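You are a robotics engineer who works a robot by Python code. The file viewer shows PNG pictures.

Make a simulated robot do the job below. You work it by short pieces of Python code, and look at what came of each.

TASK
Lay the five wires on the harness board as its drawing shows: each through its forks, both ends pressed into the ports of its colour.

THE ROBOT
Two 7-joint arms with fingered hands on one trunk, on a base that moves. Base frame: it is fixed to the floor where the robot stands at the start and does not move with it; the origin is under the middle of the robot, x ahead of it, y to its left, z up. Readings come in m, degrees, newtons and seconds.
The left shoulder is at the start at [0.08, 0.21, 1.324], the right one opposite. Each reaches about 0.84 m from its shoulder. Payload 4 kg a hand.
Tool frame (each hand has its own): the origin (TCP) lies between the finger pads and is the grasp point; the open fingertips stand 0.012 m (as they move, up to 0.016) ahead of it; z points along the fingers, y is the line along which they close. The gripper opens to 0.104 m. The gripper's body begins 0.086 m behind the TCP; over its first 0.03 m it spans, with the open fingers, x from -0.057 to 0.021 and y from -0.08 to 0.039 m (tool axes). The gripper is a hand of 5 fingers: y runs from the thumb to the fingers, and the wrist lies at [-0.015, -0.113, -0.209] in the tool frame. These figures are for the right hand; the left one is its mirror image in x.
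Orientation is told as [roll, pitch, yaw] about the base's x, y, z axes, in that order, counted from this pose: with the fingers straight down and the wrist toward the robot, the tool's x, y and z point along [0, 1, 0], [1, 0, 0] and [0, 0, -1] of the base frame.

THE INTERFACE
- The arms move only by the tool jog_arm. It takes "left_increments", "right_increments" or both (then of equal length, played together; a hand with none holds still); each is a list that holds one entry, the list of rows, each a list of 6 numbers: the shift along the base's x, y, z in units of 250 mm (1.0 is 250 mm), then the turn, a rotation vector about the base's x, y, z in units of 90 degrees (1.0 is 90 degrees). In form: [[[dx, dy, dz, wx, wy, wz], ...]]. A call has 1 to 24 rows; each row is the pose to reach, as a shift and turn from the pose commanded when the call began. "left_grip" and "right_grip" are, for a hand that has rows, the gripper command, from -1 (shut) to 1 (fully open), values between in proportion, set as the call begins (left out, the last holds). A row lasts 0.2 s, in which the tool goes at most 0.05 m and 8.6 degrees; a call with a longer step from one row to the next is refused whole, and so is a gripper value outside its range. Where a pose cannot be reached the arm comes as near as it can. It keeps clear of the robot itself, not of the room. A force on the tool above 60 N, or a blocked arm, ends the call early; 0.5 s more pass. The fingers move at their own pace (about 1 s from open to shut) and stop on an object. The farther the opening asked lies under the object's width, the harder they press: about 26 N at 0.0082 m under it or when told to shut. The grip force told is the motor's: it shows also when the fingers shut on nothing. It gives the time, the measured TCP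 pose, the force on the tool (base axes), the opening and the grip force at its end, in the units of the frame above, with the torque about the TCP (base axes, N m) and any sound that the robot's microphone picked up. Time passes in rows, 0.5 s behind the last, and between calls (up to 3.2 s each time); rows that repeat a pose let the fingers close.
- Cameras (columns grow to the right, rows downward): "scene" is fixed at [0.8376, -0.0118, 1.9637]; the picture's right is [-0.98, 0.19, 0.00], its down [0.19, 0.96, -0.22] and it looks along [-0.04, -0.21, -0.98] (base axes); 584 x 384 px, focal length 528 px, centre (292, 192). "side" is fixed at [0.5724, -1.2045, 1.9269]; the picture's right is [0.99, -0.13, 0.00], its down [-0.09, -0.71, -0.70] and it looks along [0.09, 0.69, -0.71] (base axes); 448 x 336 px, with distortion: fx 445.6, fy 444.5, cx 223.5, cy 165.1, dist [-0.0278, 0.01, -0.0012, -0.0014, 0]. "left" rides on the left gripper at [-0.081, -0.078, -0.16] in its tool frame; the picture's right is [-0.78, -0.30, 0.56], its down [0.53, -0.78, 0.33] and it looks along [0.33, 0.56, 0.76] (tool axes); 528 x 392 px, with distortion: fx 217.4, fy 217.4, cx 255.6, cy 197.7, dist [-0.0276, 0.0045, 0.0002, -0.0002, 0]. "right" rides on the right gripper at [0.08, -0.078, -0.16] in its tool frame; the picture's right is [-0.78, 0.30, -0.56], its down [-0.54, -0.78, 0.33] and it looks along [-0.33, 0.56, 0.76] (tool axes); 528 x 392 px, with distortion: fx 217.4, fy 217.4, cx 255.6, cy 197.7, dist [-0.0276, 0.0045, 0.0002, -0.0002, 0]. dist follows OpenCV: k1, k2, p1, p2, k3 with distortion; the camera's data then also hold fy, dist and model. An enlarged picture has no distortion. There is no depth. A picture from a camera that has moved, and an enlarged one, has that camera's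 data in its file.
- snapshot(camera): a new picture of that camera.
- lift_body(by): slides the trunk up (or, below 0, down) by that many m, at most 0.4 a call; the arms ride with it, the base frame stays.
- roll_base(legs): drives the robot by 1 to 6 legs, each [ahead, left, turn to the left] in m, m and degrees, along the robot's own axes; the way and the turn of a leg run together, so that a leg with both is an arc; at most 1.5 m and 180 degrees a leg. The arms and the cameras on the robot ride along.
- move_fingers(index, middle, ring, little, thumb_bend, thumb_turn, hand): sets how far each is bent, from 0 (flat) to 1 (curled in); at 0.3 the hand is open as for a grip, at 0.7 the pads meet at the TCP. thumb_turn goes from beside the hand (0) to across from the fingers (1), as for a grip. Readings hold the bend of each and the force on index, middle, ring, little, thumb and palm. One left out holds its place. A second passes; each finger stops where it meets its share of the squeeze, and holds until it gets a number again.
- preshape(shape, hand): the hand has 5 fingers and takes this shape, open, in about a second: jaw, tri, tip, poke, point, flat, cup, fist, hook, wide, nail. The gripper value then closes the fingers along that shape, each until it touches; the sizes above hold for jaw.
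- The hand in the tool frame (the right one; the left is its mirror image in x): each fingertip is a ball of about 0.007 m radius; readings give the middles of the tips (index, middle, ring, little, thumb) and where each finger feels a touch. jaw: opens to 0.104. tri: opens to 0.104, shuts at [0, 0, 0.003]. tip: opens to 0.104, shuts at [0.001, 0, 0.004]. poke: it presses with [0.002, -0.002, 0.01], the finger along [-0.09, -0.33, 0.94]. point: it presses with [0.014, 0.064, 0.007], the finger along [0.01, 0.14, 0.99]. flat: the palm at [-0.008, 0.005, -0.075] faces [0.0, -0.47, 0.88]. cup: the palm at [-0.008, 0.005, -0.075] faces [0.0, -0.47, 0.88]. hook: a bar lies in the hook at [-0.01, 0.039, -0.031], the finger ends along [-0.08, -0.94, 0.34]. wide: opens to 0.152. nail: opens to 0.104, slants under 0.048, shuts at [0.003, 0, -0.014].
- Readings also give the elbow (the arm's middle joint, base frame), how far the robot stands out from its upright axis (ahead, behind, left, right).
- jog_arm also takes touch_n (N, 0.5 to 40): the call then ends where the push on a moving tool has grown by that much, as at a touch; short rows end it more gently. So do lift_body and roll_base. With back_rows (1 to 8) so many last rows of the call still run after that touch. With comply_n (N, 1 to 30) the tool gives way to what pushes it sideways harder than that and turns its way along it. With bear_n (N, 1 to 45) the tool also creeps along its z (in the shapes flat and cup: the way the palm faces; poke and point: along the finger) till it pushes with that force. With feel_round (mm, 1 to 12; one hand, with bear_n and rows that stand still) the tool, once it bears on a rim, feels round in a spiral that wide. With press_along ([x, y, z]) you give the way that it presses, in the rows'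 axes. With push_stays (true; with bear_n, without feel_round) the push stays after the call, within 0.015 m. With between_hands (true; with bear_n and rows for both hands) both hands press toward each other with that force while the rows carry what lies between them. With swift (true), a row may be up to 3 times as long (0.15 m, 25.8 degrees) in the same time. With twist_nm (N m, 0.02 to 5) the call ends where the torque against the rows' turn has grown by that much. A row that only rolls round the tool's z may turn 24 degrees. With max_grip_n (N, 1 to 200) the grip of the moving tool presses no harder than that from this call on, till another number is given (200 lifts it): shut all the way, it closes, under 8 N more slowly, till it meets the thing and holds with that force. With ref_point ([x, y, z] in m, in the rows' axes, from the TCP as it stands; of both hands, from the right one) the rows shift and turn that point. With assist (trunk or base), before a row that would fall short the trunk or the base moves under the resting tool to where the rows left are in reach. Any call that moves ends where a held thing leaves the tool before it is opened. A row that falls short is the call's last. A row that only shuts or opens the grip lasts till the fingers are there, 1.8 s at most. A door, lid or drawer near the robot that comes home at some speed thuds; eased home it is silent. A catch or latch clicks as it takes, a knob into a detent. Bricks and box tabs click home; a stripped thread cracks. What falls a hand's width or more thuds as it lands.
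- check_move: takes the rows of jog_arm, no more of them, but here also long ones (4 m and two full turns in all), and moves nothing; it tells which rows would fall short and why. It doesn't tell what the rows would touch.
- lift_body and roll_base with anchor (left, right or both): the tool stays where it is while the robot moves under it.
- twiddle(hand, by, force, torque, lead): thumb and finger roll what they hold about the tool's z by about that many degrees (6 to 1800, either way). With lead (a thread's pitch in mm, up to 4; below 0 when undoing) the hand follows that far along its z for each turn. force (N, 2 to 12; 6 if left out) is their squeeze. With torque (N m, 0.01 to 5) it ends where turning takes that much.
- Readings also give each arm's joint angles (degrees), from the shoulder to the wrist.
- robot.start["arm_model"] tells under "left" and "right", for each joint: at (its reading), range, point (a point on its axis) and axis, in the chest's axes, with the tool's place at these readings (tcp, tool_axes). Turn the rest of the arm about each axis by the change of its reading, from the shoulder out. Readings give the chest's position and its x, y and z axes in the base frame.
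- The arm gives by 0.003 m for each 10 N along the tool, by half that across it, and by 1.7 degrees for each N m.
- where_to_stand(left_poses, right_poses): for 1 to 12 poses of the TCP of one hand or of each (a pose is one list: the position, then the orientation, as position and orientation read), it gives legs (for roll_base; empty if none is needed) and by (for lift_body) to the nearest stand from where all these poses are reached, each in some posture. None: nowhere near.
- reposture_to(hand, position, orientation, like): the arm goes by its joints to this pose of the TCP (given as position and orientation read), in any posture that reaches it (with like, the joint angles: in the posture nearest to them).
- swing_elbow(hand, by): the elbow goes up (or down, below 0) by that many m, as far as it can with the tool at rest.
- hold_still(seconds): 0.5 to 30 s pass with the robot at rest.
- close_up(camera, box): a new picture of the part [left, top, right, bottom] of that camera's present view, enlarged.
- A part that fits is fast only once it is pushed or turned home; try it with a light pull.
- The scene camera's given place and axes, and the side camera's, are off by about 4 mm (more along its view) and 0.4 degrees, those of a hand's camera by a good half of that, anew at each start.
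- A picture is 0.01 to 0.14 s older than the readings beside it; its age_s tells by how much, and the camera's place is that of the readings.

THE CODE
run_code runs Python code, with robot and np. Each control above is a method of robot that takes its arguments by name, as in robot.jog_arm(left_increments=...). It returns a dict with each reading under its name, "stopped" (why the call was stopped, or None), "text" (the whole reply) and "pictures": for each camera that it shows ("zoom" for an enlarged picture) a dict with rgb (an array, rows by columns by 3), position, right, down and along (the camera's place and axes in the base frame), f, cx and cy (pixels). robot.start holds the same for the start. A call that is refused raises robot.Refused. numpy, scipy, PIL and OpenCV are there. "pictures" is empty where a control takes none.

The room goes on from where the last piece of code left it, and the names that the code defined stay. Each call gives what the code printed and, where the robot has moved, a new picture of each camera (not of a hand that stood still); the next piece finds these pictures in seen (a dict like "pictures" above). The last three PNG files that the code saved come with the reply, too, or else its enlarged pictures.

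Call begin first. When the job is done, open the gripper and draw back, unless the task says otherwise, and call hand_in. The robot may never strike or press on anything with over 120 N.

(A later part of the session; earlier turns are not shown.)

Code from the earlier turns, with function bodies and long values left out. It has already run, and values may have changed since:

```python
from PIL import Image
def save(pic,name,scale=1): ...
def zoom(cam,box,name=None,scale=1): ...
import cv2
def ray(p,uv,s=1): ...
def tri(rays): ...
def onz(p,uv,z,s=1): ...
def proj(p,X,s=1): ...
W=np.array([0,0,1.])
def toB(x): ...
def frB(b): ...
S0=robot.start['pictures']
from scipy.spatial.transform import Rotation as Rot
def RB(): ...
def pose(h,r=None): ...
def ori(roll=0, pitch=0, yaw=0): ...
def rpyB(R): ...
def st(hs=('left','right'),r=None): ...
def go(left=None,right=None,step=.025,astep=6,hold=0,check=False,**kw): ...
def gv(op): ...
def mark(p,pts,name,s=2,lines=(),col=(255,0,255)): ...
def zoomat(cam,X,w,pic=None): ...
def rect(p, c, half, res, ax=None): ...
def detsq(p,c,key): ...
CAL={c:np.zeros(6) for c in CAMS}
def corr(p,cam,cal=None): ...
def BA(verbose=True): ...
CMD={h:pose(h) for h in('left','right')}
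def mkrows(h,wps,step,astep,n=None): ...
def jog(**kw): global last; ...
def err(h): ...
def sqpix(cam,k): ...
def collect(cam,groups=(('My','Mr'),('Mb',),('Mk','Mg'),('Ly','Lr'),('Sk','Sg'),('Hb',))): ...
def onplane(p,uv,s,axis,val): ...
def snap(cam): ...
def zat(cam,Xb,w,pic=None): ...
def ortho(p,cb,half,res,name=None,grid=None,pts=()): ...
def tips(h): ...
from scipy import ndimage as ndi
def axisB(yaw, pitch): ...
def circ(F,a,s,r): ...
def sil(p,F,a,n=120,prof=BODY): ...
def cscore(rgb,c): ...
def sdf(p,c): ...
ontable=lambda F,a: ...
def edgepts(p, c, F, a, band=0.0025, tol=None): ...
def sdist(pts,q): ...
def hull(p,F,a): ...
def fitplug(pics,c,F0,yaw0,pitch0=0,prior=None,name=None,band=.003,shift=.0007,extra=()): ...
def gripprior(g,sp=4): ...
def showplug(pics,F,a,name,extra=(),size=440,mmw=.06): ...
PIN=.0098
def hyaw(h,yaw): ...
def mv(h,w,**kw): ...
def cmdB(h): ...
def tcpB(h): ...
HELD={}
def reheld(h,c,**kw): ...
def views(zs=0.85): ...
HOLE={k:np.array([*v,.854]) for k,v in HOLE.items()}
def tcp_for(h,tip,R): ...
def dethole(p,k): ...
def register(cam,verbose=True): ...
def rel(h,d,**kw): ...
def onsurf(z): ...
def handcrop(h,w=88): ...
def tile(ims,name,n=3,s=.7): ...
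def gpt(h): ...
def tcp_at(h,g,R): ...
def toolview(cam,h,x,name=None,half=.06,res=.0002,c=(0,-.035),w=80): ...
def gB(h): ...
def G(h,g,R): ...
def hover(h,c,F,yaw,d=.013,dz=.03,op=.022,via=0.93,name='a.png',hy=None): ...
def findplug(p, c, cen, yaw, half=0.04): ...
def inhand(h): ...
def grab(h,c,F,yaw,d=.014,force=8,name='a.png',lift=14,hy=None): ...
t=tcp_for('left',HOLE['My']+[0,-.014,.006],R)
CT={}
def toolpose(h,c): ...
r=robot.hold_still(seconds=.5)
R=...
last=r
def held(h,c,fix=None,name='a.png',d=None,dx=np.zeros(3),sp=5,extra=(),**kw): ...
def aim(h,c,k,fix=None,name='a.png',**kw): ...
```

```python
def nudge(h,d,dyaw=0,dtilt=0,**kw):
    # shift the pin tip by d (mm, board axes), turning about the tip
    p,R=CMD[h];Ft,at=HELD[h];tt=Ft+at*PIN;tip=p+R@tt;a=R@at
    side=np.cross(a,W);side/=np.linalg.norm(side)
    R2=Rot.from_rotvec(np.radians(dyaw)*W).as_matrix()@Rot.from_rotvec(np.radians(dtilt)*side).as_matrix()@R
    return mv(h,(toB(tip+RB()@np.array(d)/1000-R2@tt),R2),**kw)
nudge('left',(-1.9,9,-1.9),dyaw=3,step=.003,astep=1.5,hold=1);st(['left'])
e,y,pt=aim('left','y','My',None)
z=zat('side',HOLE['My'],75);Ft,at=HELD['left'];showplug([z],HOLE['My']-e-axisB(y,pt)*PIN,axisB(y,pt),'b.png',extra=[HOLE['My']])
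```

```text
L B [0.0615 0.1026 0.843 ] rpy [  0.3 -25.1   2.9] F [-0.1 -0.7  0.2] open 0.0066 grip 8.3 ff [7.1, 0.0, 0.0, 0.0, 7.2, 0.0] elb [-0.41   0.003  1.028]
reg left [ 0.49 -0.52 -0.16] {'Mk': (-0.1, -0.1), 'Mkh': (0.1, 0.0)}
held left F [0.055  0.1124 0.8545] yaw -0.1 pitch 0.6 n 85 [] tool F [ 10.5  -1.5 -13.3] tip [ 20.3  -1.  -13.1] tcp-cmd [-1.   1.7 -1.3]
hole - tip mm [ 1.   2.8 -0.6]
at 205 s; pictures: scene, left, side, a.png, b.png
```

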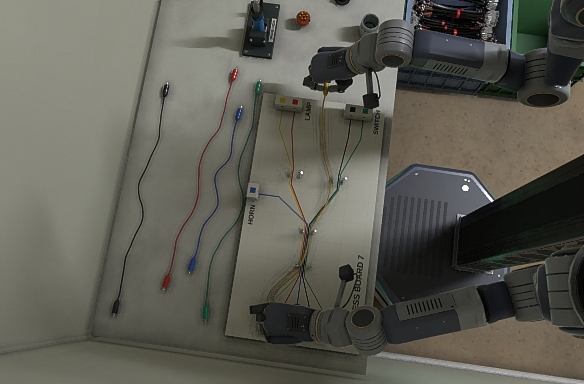

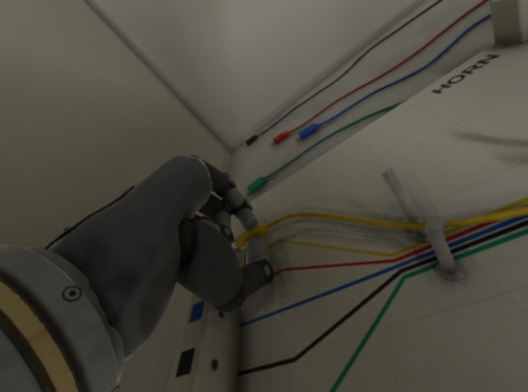

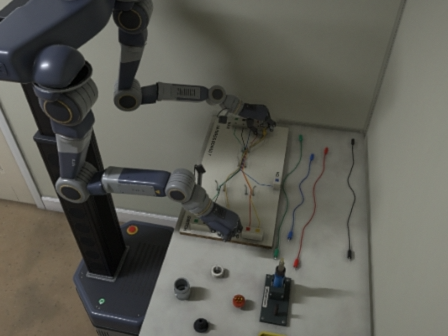

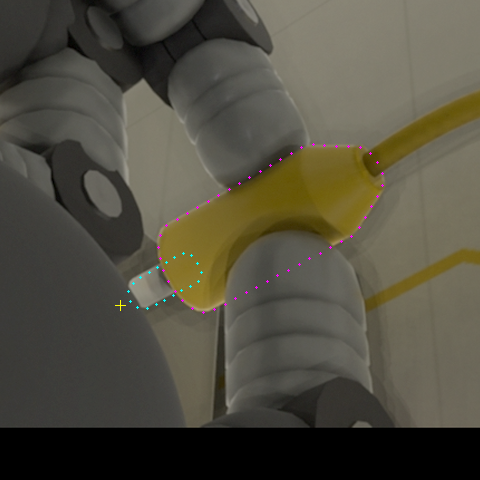

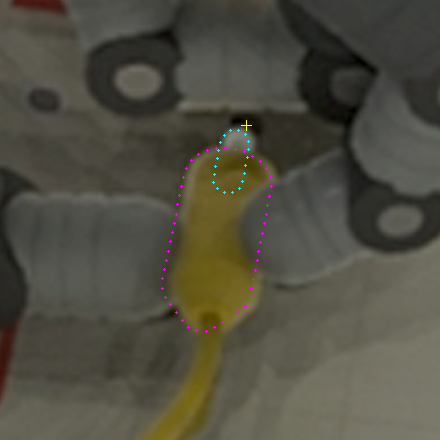

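```python
def tail(): print(last['text'].split('chest axes')[1].split('\n',1)[1:] , [l for l in last['text'].split('\n') if 'sound' in l or 'heard' in l or 'click' in l])
rel('left',(.7,1,-.5),step=.002)
rel('left',(0,13,0),step=.001,touch_n=4);st(['left']);tail()
e,y,pt=aim('left','y','My',None)
```

```text
STOPPED stopped in row 11 (left hand): the force on the tool changed by as much as was asked; the commanded pose now lies on the row's line, as far along as the tool got
resync left [0.0642 0.1146 0.8439] [0.064  0.1082 0.843 ]
L B [0.064  0.1082 0.843 ] rpy [  0.4 -25.1   2.9] F [-0.  -0.5 -0.7] open 0.007 grip 8.1 ff [7.4, 0.0, 0.1, 0.0, 7.4, 0.1] elb [-0.405  0.     1.03 ]
{'stopped': "stopped in row 11 (left hand): the force on the tool changed by as much as was asked; the commanded pose now lies on the row's line, as far along as the tool got"}
["stopped in row 11 (left hand): the force on the tool changed by as much as was asked; the commanded pose now lies on the row's line, as far along as the tool got"] []
reg left [ 0.87 -1.75  0.38] {'Mb': (0.2, -0.4), 'Mk': (-0.2, 0.1), 'Mkh': (-0.0, 0.2)}
held left F [0.0559 0.1175 0.854 ] yaw 1.4 pitch 1.2 n 85 [] tool F [ 10.1  -1.8 -13.6] tip [ 19.9  -1.5 -13.6] tcp-cmd [-0.1 -0.3 -0.6]
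hole - tip mm [ 0.3 -2.3 -0.2]
at 209 s; pictures: scene, left, side, a.png
```

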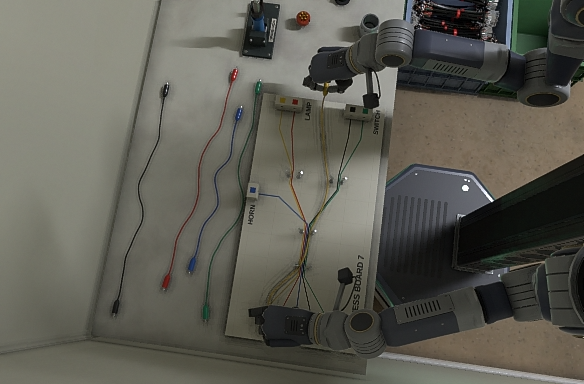

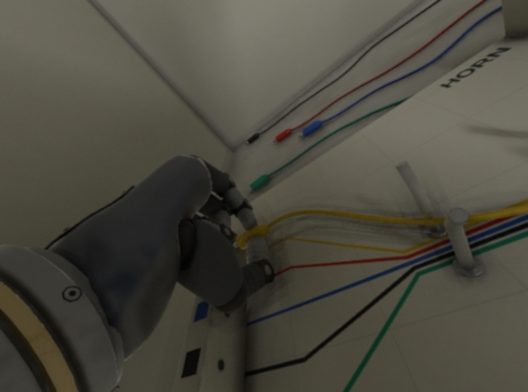

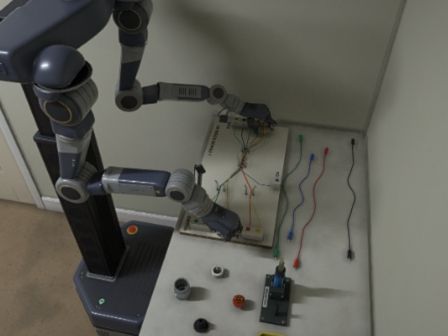

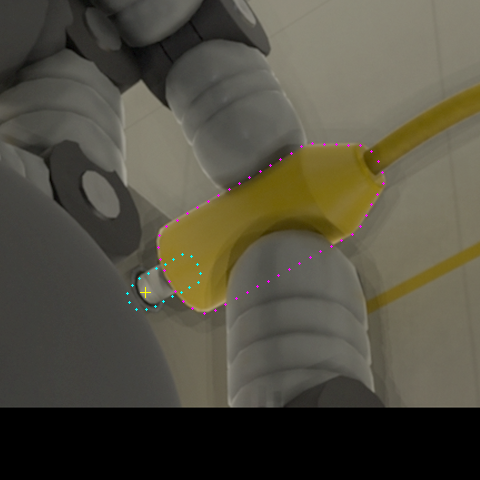

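```python
rel('left',(0,0,0),left_grip=-1,max_grip_n=14,hold=2);st(['left'])
rel('left',(0,13,0),step=.001,touch_n=10);st(['left']);tail()
e,y,pt=aim('left','y','My',None)
```

```text
L B [0.0626 0.1096 0.8424] rpy [  0.3 -25.1   3. ] F [-3.   1.5 -0.4] open 0.0059 grip 14.4 ff [11.8, 0.0, 0.1, 0.0, 14.0, 0.0] elb [-0.406  0.002  1.027]
STOPPED stopped in row 13 (left hand): the force on the tool changed by as much as was asked; the commanded pose now lies on the row's line, as far along as the tool got
resync left [0.064  0.1212 0.843 ] [0.0631 0.1133 0.8437]
L B [0.0631 0.1133 0.8437] rpy [  0.2 -25.2   2.7] F [-1.1 -4.4  0.4] open 0.0057 grip 13.8 ff [13.3, 0.0, 0.1, 0.1, 13.8, 0.0] elb [-0.406 -0.     1.026]
{'stopped': "stopped in row 13 (left hand): the force on the tool changed by as much as was asked; the commanded pose now lies on the row's line, as far along as the tool got"}
["stopped in row 13 (left hand): the force on the tool changed by as much as was asked; the commanded pose now lies on the row's line, as far along as the tool got"] []
reg left [ 0.35 -0.09  0.19] {'Mk': (-0.1, -0.1), 'Mkh': (0.1, 0.1)}
held left F [0.0553 0.1201 0.8541] yaw -1.2 pitch 2.1 n 78 [] tool F [  7.7  -1.9 -13.5] tip [ 17.5  -1.2 -13.4] tcp-cmd [ 0.  -0.5 -1. ]
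hole - tip mm [ 0.5 -4.8 -0.5]
at 213 s; pictures: scene, left, side, a.png
```

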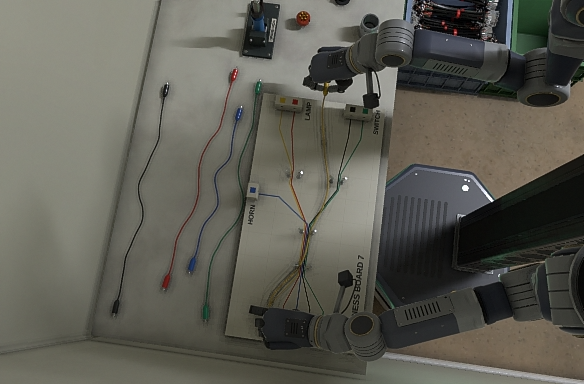

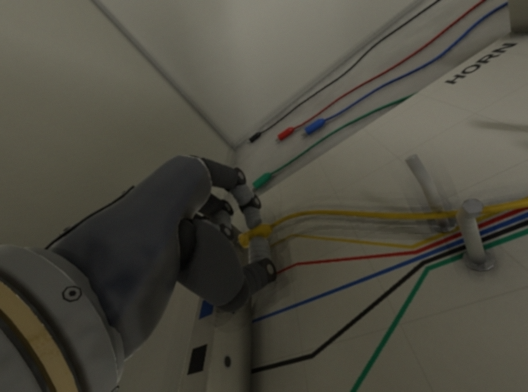

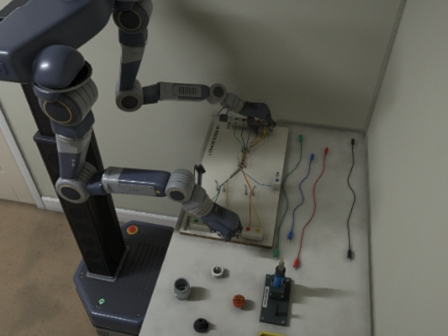

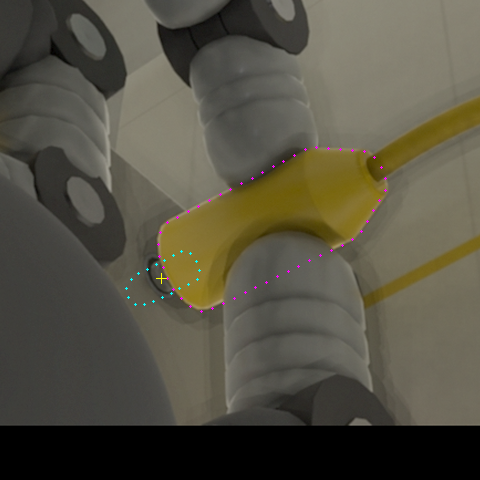

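```python
print(last['left_fingertips'],last['left_touch'],last['left_bend'])
rel('left',(0,12,0),step=.001,touch_n=10);st(['left']);tail();print(last['left_fingertips'],last['left_touch'])
e,y,pt=aim('left','y','My',None)
save(zat('side',HOLE['My'],75),'b.png',1.5)
```

```text
[[-0.0075, 0.0071, -0.0145], [0.0087, -0.0024, -0.0596], [0.0251, -0.0043, -0.0659], [0.0364, -0.0054, -0.0713], [-0.0049, -0.0138, -0.015]] [[-0.0075, 0.0024, -0.0143], None, None, None, [-0.0048, -0.008, -0.0156]] [0.76, 1.0, 1.0, 1.0, 0.5, 1.0]
L B [0.0623 0.1207 0.8449] rpy [  0.3 -25.1   2.3] F [-0.9 -9.9  1.3] open 0.0054 grip 14.2 ff [13.6, 0.1, 0.0, 0.0, 14.8, 0.0] elb [-0.4    0.001  1.029]
{'heard': 'snap'}
['heard: snap'] ['heard: snap']
[[-0.0082, 0.0079, -0.0137], [0.0087, -0.0024, -0.0596], [0.0251, -0.0043, -0.0659], [0.0364, -0.0054, -0.0713], [-0.0069, -0.0125, -0.0153]] [[-0.0077, 0.0037, -0.0144], None, None, None, [-0.0067, -0.0081, -0.0149]]
reg left [ 0.88 -0.42  0.08] {'Mk': (-0.1, -0.1), 'Mkh': (0.1, 0.0)}
held left F [0.0553 0.1242 0.8546] yaw 1.3 pitch -0.5 n 76 [] tool F [  5.2  -2.5 -13.2] tip [ 15.   -2.4 -13. ] tcp-cmd [ 0.3 -6.  -0. ]
hole - tip mm [ 0.9 -9.  -0.5]
at 216 s; pictures: scene, left, side, a.png, b.png
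```

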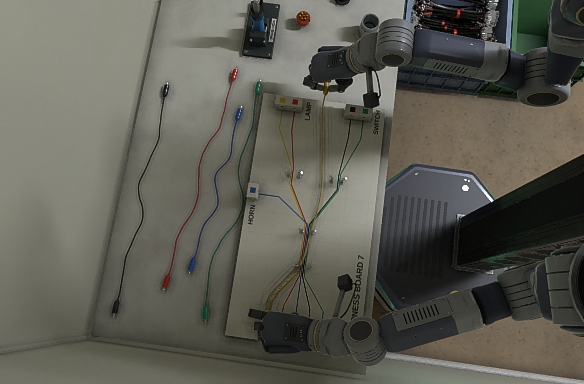

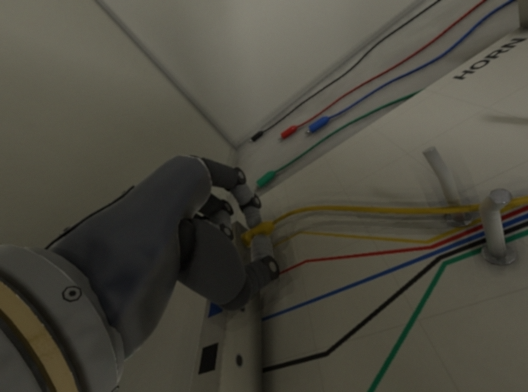

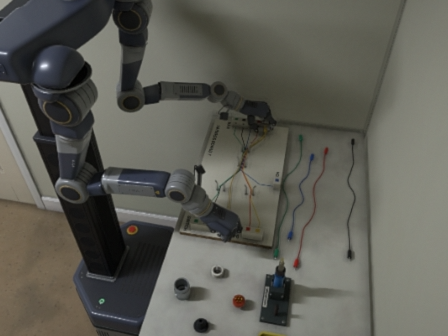

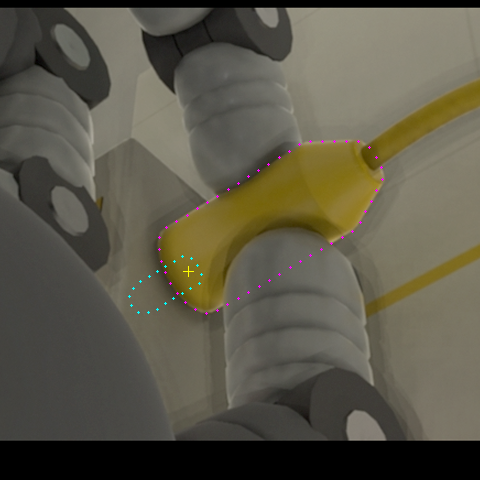

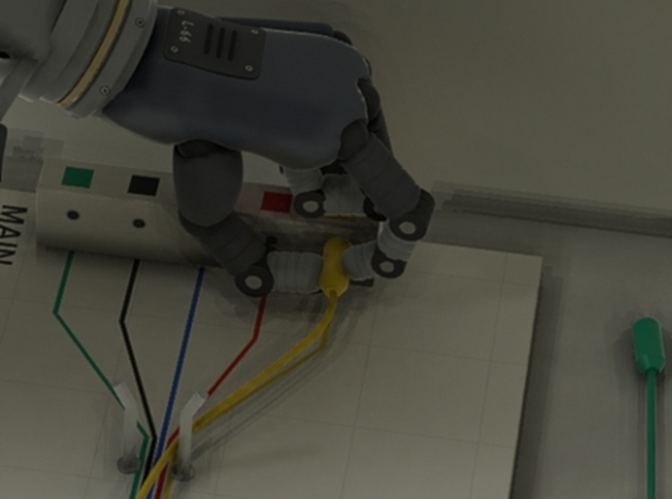

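```python
rel('left',(0,-8,0),step=.002,hold=2);st(['left'])
rel('left',(0,-4,0),step=.002,hold=2);st(['left'])
e,y,pt=aim('left','y','My',None)
rel('left',(0,3,0),step=.002,hold=2);st(['left']);print(last['left_bend'])
last=robot.move_fingers(hand='left',index=.70,thumb_bend=.47);st(['left']);print(last['left_bend'],last['left_fingertips'])
save(handcrop('left'),'b.png',1.2)
```

```text
L B [0.0623 0.1187 0.8424] rpy [  0.4 -25.2   2.9] F [-1.  -1.5  2.2] open 0.0054 grip 14.2 ff [14.5, 0.1, 0.0, 0.0, 14.0, 0.1] elb [-0.403 -0.     1.027]
L B [0.063  0.1175 0.8449] rpy [  0.3 -25.1   3. ] F [0.4 4.2 1.7] open 0.0053 grip 13.9 ff [14.7, 0.0, 0.0, 0.0, 14.3, 0.1] elb [-0.404 -0.001  1.029]
reg left [0.23 0.16 0.4 ] {'Mk': (-0.1, -0.1), 'Mkh': (0.0, 0.0)}
held left F [0.0553 0.1243 0.8544] yaw -1.0 pitch 0.9 n 80 [] tool F [  7.5  -1.6 -13.2] tip [ 17.3  -0.9 -13. ] tcp-cmd [-0.3  3.9 -0.6]
hole - tip mm [ 0.5 -9.1 -0.6]
L B [0.0629 0.1177 0.8448] rpy [  0.3 -25.1   2.9] F [1.4 0.4 1.9] open 0.0054 grip 13.8 ff [15.0, 0.0, 0.0, 0.0, 13.8, 0.1] elb [-0.404 -0.001  1.029]
[0.75, 1.0, 1.0, 1.0, 0.5, 1.0]
L B [0.0643 0.1163 0.8495] rpy [  0.3 -25.4   3. ] F [ 5.4 -2.7 11. ] open 0.011 grip 5.9 ff [3.1, 0.0, 0.0, 0.0, 9.0, 0.0] elb [-0.403  0.004  1.028]
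[0.75, 1.0, 1.0, 1.0, 0.52, 1.0] [[-0.0063, 0.0038, -0.0104], [0.0087, -0.0024, -0.0596], [0.0251, -0.0043, -0.0659], [0.0364, -0.0054, -0.0713], [-0.0006, -0.0212, -0.0035]]
at 220 s; pictures: scene, left, side, a.png, b.png
```

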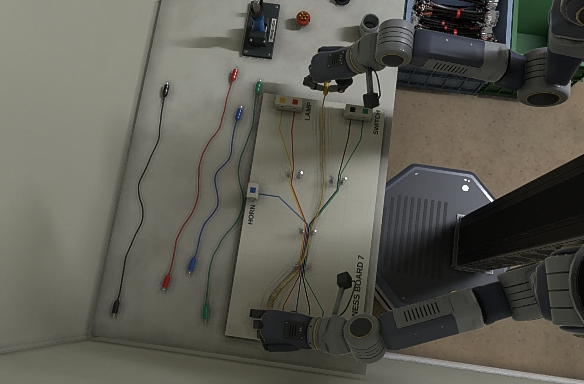

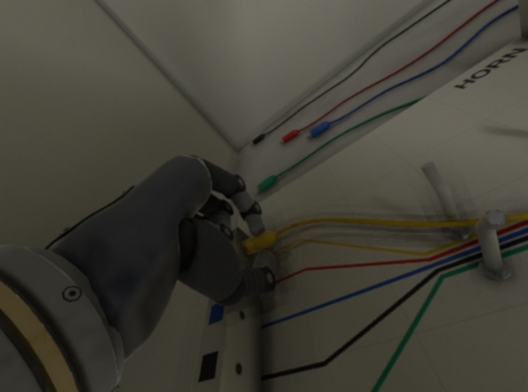

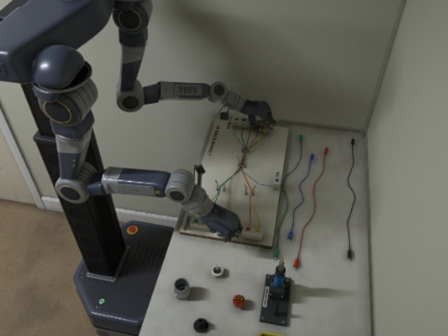

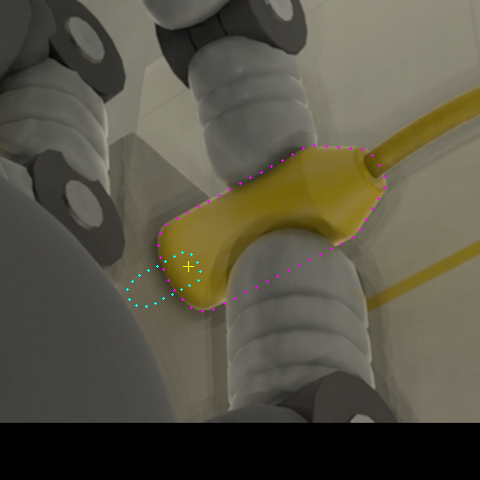

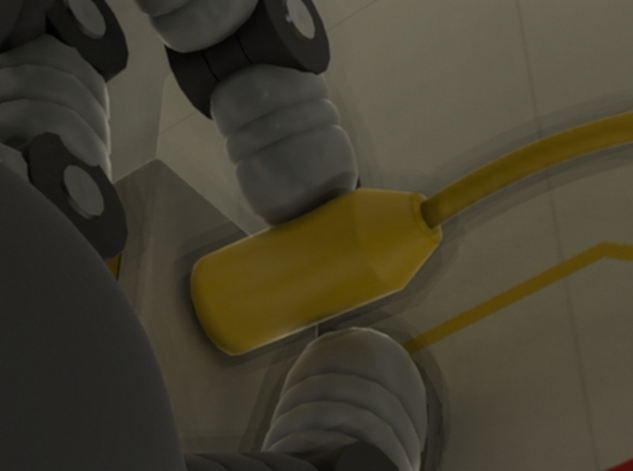

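```python
rel('left',(0,-2,2),left_grip=gv(.019),hold=3);st(['left']);print(last['left_bend'],last['left_fingertips'])
im1=handcrop('left')
rel('left',(-5,-3,12),step=.004,hold=1);st(['left'])
im2=handcrop('left');tile([im1,im2],'a.png',2,1)
```

```text
L B [0.0619 0.1161 0.8446] rpy [  0.4 -25.1   2.7] F [ 1.  -1.   3.8] open 0.023 grip 0.0 ff [0.0, 3.1, 0.0, 0.0, 0.1, 0.0] elb [-0.403  0.002  1.028]
[0.71, 0.93, 0.95, 0.96, 0.5, 1.0] [[-0.0022, 0.0199, -0.0141], [0.0086, -0.0037, -0.0465], [0.0249, -0.0071, -0.0551], [0.0357, -0.0074, -0.0622], [-0.0022, -0.0183, -0.0147]]
L B [0.0576 0.1138 0.8564] rpy [  0.4 -25.1   2.9] F [ 0.4  0.  -0.3] open 0.0199 grip 0.0 ff [0.1, 0.1, 0.1, 0.1, 0.0, 0.0] elb [-0.411  0.     1.026]
at 223 s; pictures: scene, left, side, a.png
```

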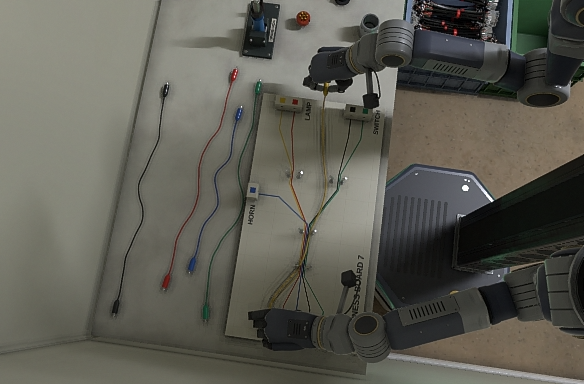

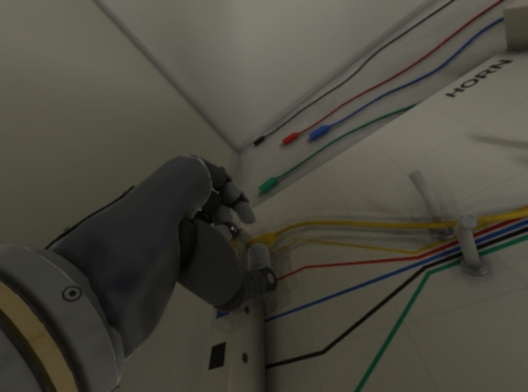

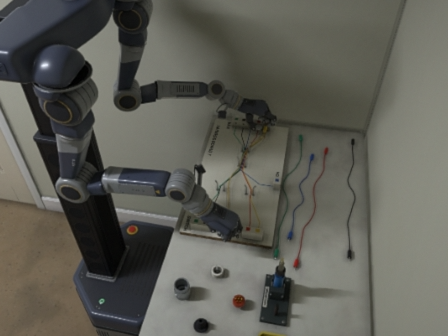

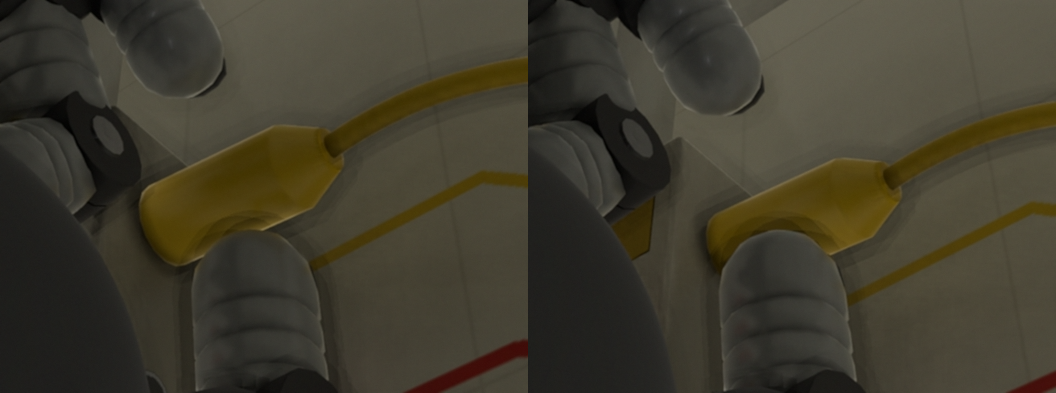

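```python
mv('left',[G('left',(0.04,0.095,.92),ori(0,-25,0)),G('left',(0.0,0.06,.97),ori(0,0,-25))],step=.015)
mv('right',[G('right',(0.005,-0.37,0.95),ori()),G('right',(0.01,-0.325,1.03),ori())],step=.012,hold=2);st()
def views(zs=0.85):
    z=zat('scene',(0,-0.12,zs),330)
    ortho(z,(0.01,-0.12,zs),(.27,.125),.00055,'a.png')
    z=zat('left',(0,-0.11,0.87),230);b=np.array(Image.fromarray(z['rgb'].astype(np.uint8)).resize((740,550),Image.LANCZOS))
    Image.fromarray((255*(b/255.)**.75).astype(np.uint8)).save('b.png')
views()
```

```text
L B [0.0007 0.0653 0.9547] rpy [ -0.2   0.2 -24.6] F [ 0.6 -0.1  0.1] open 0.0199 grip 0.2 ff [0.1, 0.0, 0.1, 0.0, 0.1, 0.1] elb [-0.335  0.013  1.024]
R B [ 0.0116 -0.3302  1.014 ] rpy [-0.   0.1  0.4] F [-0.3 -0.1  0.2] open 0.0063 grip 8.5 ff [6.4, 0.0, 0.1, 0.1, 6.4, 0.0] elb [-0.324 -0.405  1.026]
at 229 s; pictures: scene, right, left, side, a.png, b.png
```

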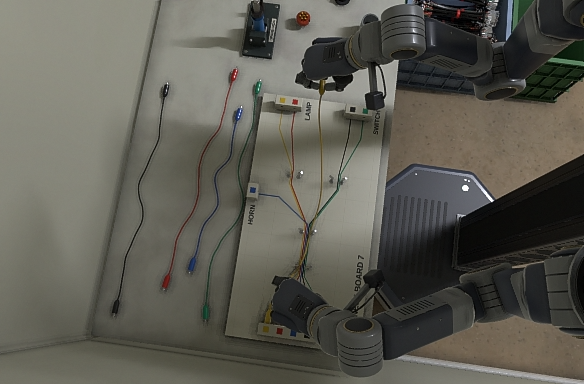

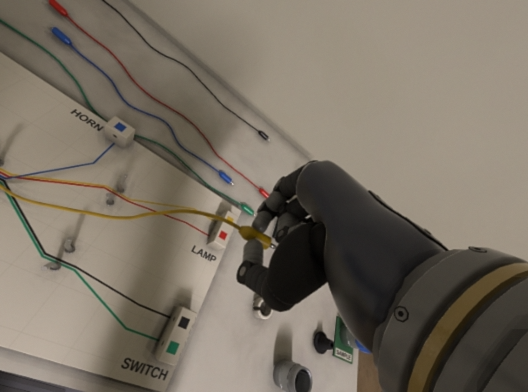

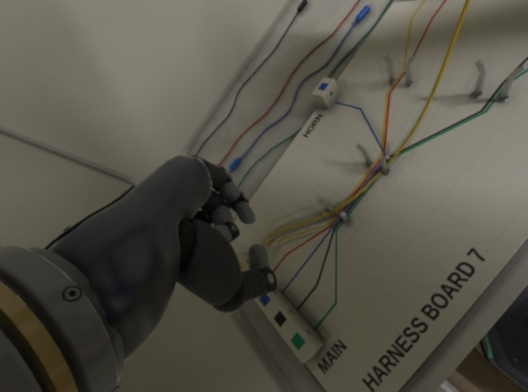

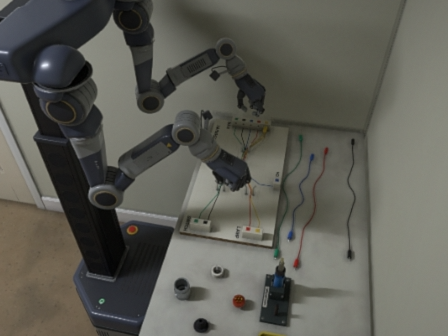

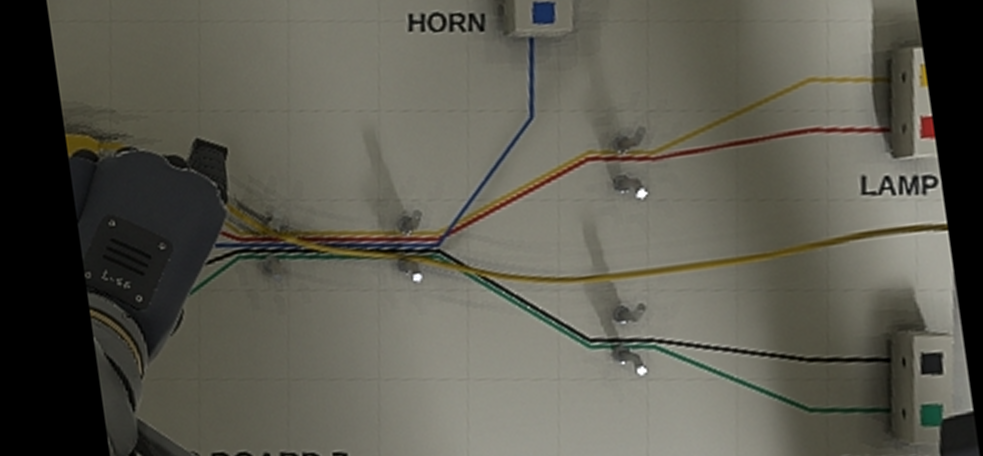

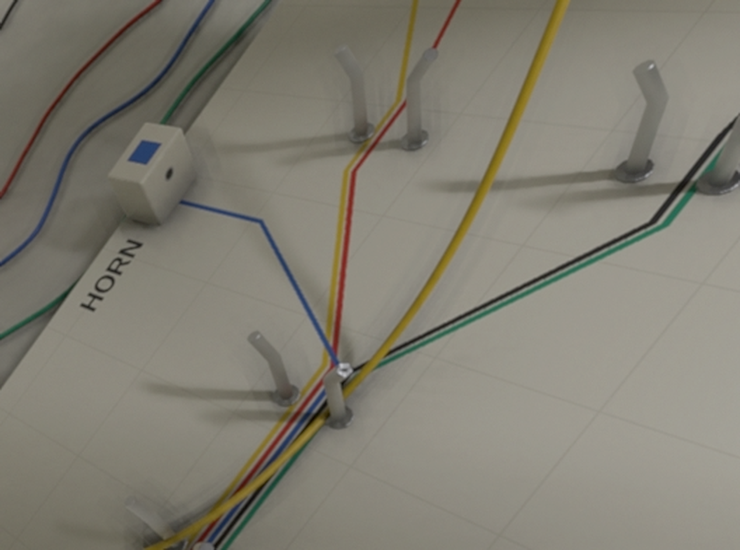

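```python
DRAW={'y':[(.056,.125),(.056,.085),(.0064,.018),(.0064,-.093),(.0514,-.177),(.0514,-.213),(.092,-.3),(.092,-.345)],
'r':[(.028,.125),(.028,.085),(.0032,.018),(.0032,-.093),(.0482,-.177),(.0482,-.213),(.064,-.3),(.064,-.345)],
'b':[(0,.125),(0,-.093),(.071,-.145),(.116,-.145)],
'k':[(-.028,.125),(-.028,.085),(-.0032,.018),(-.0032,-.093),(-.0532,-.177),(-.0532,-.213),(-.064,-.3),(-.064,-.345)],
'g':[(-.056,.125),(-.056,.085),(-.0064,.018),(-.0064,-.093),(-.0564,-.177),(-.0564,-.213),(-.092,-.3),(-.092,-.345)]}
def dline(pts,L):
    L=np.array(L);A=L[:-1];d=L[1:]-A;t=np.clip(((pts[:,None]-A)*d).sum(2)/(d*d).sum(1),0,1)
    return np.linalg.norm(pts[:,None]-(A+t[...,None]*d),axis=2).min(1)
def wscore(rgb,c):
    f=np.asarray(rgb).astype(np.float32)
    if c=='k':
        g=f.mean(2);bg=cv2.morphologyEx(g,cv2.MORPH_CLOSE,np.ones((25,25),np.uint8));return np.clip((bg-g)/(bg+5)-.3,0,.2)/.2*(f.max(2)-f.min(2)<22)
    return np.clip(cscore(rgb,c)+.06,0,.1)/.1
def wire(c,vs=(0,-.075,-.135,-.195),cams=('scene','side','left','right')):
    full={cm:snap(cm) for cm in cams};out=[]
    for v0 in vs:
        us=np.arange(-.09,.09,.001);zs=np.arange(.836,.98,.001);A,B=np.meshgrid(us,zs);Xb=np.stack([A,A*0+v0,B],-1).reshape(-1,3);X=frB(Xb)
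        tot=np.zeros(len(X));per={}
        for cm in cams:
            p=full[cm];cen=frB([0,v0,.87]);dep=(cen-p['position'])@p['along'];q=proj(p,cen)[0];Hh,Ww=p['rgb'].shape[:2]
            if dep<.05 or not(-40<q[0]<Ww+40 and -40<q[1]<Hh+40): continue
            z=zat(cm,[0,v0,.88],int(min(Ww-2,max(Ww/6+1,.24*p['f']/dep))),p)
            q=proj(z,X);s=ndi.map_coordinates(wscore(z['rgb'],c),[q[:,1],q[:,0]],order=1)
            ob=toB(z['position']);hit=ob+(Xb-ob)*((.8346-ob[2])/(Xb[:,2]-ob[2]))[:,None]
            s=s*np.where(dline(hit[:,:2],DRAW[c])<.0028,.45,1)*((X-z['position'])@z['along']>.03)
            per[cm]=s;tot+=s
        t=ndi.gaussian_filter(tot.reshape(A.shape),1).ravel();i=np.argmax(t)
        out.append(Xb[i]);print('v %.0f: u %.0f h %.0f'%(v0*1000,Xb[i,0]*1000,(Xb[i,2]-.8346)*1000),{k:round(float(s[i]),1) for k,s in per.items()})
    return out
wire('y');Image.new('RGB',(8,8)).save('a.png')
```

```text
v 0: u 6 h 12 {'scene': 0.5, 'side': 0.5, 'left': 1.0}
v -75: u 7 h 64 {'scene': 0.5, 'side': 1.0, 'left': 0.0, 'right': 0.0}
v -135: u -18 h 35 {'scene': 1.0, 'side': 0.0, 'left': 1.0, 'right': 1.0}
v -195: u -13 h 85 {'scene': 1.0, 'side': 0.0, 'left': 1.0, 'right': 1.0}
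at 229 s; pictures: a.png
```

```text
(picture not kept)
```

```python
mv('right',[G('right',(0.095,-0.31,1.025),ori(0,0,10))],step=.01,hold=3);st(['right'])
wire('y');views()
```

```text
R B [ 0.0989 -0.3156  1.0094] rpy [ 0.3  0.  10.1] F [ 0.2 -0.   1.1] open 0.0065 grip 8.1 ff [7.3, 0.0, 0.0, 0.0, 7.3, 0.0] elb [-0.251 -0.401  1.042]
v 0: u 3 h 17 {'scene': 1.0, 'side': 0.0, 'left': 1.0}
v -75: u -3 h 1 {'scene': 1.0, 'side': 0.0, 'left': 0.9}
v -135: u 6 h 41 {'scene': 1.0, 'side': 0.4, 'left': 1.0, 'right': 0.0}
v -195: u 39 h 91 {'scene': 1.0, 'side': 0.0, 'left': 1.0, 'right': 0.5}
at 232 s; pictures: scene, right, side, a.png, b.png
```

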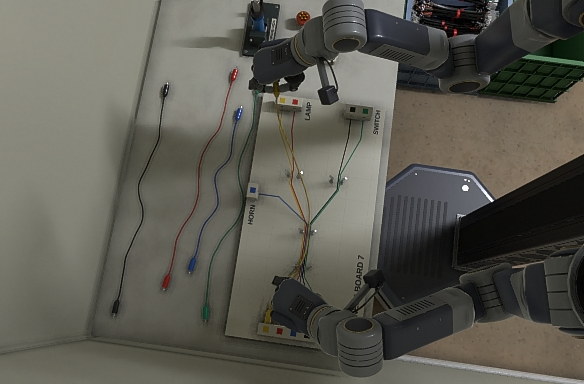

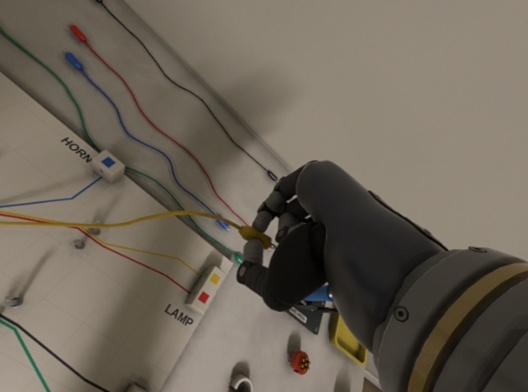

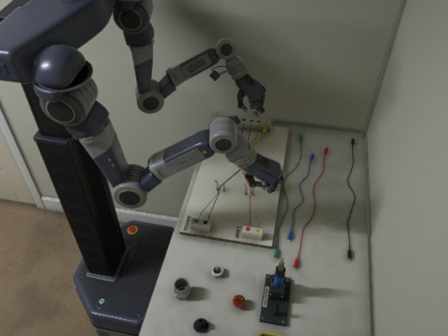

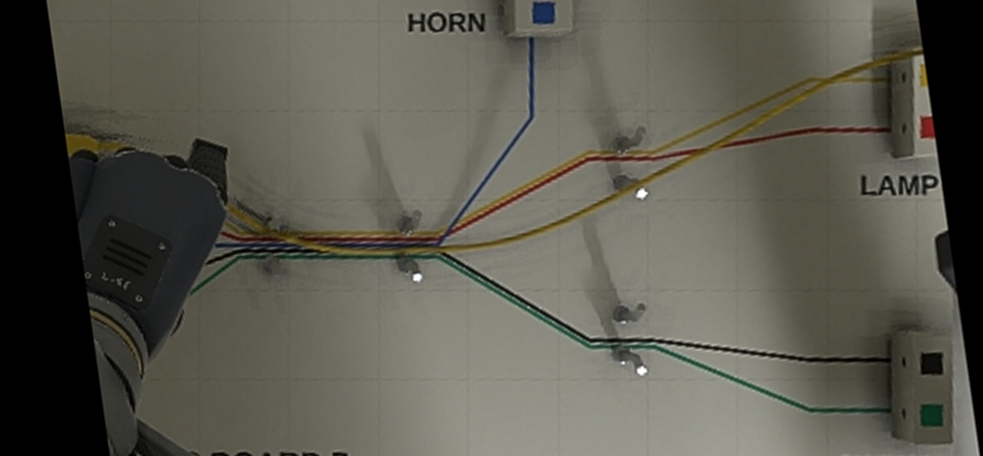

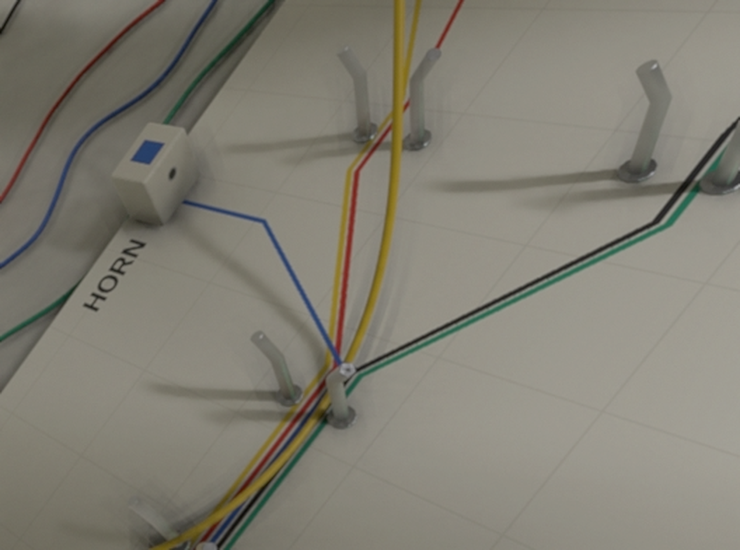

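```python
mv('right',[G('right',(0.118,-0.335,0.965),ori(0,0,10))],step=.01,hold=3);st(['right'])
wire('y',vs=(-.075,-.195));views()
```

```text
R B [ 0.1198 -0.3405  0.9496] rpy [ 0.3  0.  10.1] F [0.5 0.7 0.1] open 0.0065 grip 7.8 ff [7.4, 0.0, 0.0, 0.1, 7.3, 0.0] elb [-0.264 -0.409  1.038]
v -75: u -3 h 1 {'scene': 1.0, 'side': 0.0, 'left': 0.6}
v -195: u 36 h 46 {'scene': 1.0, 'side': 0.0, 'left': 0.3, 'right': 1.0}
at 234 s; pictures: scene, right, side, a.png, b.png
```

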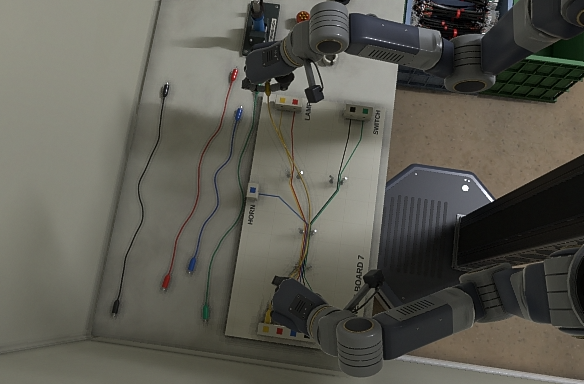

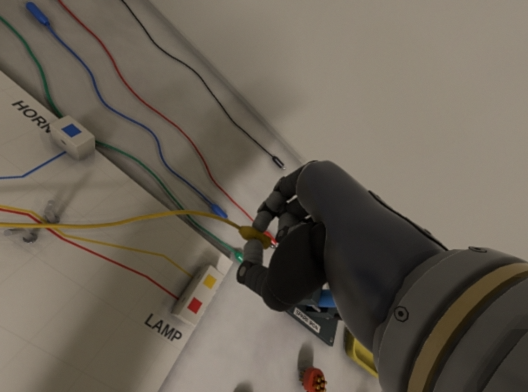

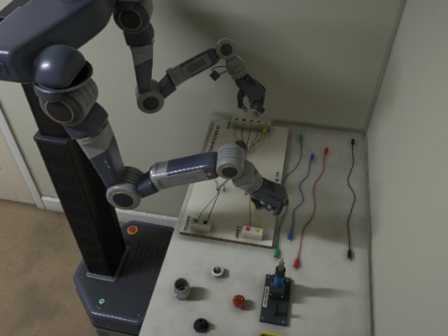

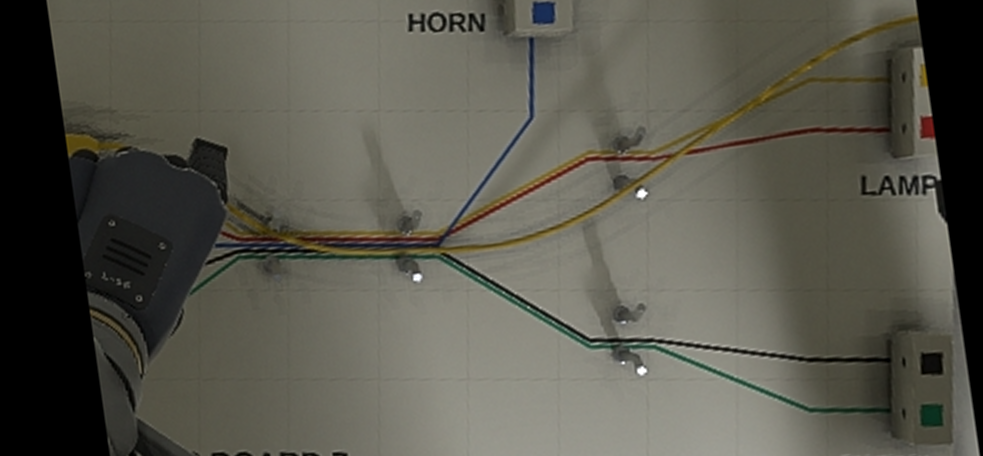

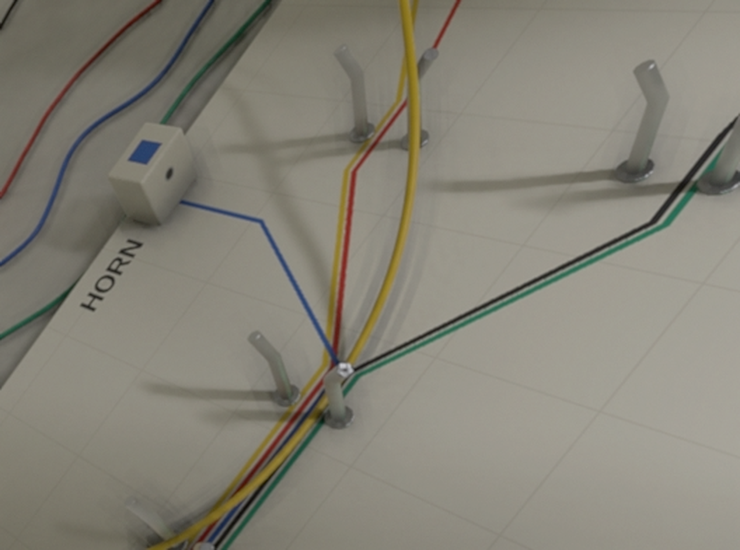

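```python
mv('right',[G('right',(0.132,-0.345,0.945),ori(0,0,10)),G('right',(0.132,-0.345,0.905),ori(0,0,10))],step=.008,hold=2)
wire('y',vs=(-.195,))
held('right','y',d=.013,name='c.png')
R=ori(0,-25,0)
t=tcp_for('right',HOLE['Ly']+[0,.012,.003],R);print(t)
print(go(right=(t,R),step=.01,astep=5,check=True)['text'][:200])
mv('right',[G('right',(0.10,-0.305,0.89),ori(0,-15,0)),(t,R)],step=.008,astep=4,hold=2);st(['right']);print(last['right_joint angles'])
wire('y',vs=(0,-.075,-.195))
views();e,y,pt=aim('right','y','Ly',None,'b.png')
```

```text
v -195: u 37 h 1 {'scene': 1.0, 'side': 0.0, 'left': 1.0}
held right F [ 0.1356 -0.36    0.9027] yaw -165.7 pitch -2.5 n 87 [] tool F [ -8.6  -1.9 -13.2] tip [-18.4  -1.2 -12.8] tcp-cmd [ 2.9 -3.3 -1. ]
[ 0.0984 -0.3146  0.8459]
every row is in reach
right fingertips at the last pose, as now bent (base frame): [[0.797, -0.417, 0.861], [0.766, -0.419, 0.896], [0.757, -0.434, 0.903], [0.75, -0.444, 0.907], [0.778, -0.412, 0.853
R B [ 0.1009 -0.3164  0.8444] rpy [ -0.2 -24.9   0.5] F [-0.6 -0.8 -0.6] open 0.0068 grip 7.9 ff [7.4, 0.1, 0.0, 0.1, 7.2, 0.1] elb [-0.379 -0.411  1.02 ]
[-8.0, -1.1, -7.7, 80.5, -36.1, -22.3, 40.8]
v 0: u 5 h 12 {'scene': 0.2, 'side': 1.0, 'left': 1.0}
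v -75: u -7 h 1 {'scene': 1.0, 'side': 1.0, 'left': 0.7}
v -195: u 43 h 6 {'scene': 1.0, 'side': 1.0, 'left': 1.0}
reg right [-0.4   0.26 -0.34] {'Hb': (-0.1, -0.1), 'Hbh': (0.0, 0.2)}
held right F [ 0.0933 -0.3259  0.8572] yaw -176.6 pitch 0.7 n 72 [] tool F [ -8.6  -2.3 -13.6] tip [-18.4  -1.8 -13.4] tcp-cmd [ 2.6 -2.7 -0.1]
hole - tip mm [-1.9 -9.3 -3.3]
at 239 s; pictures: scene, right, side, c.png, a.png, b.png
```

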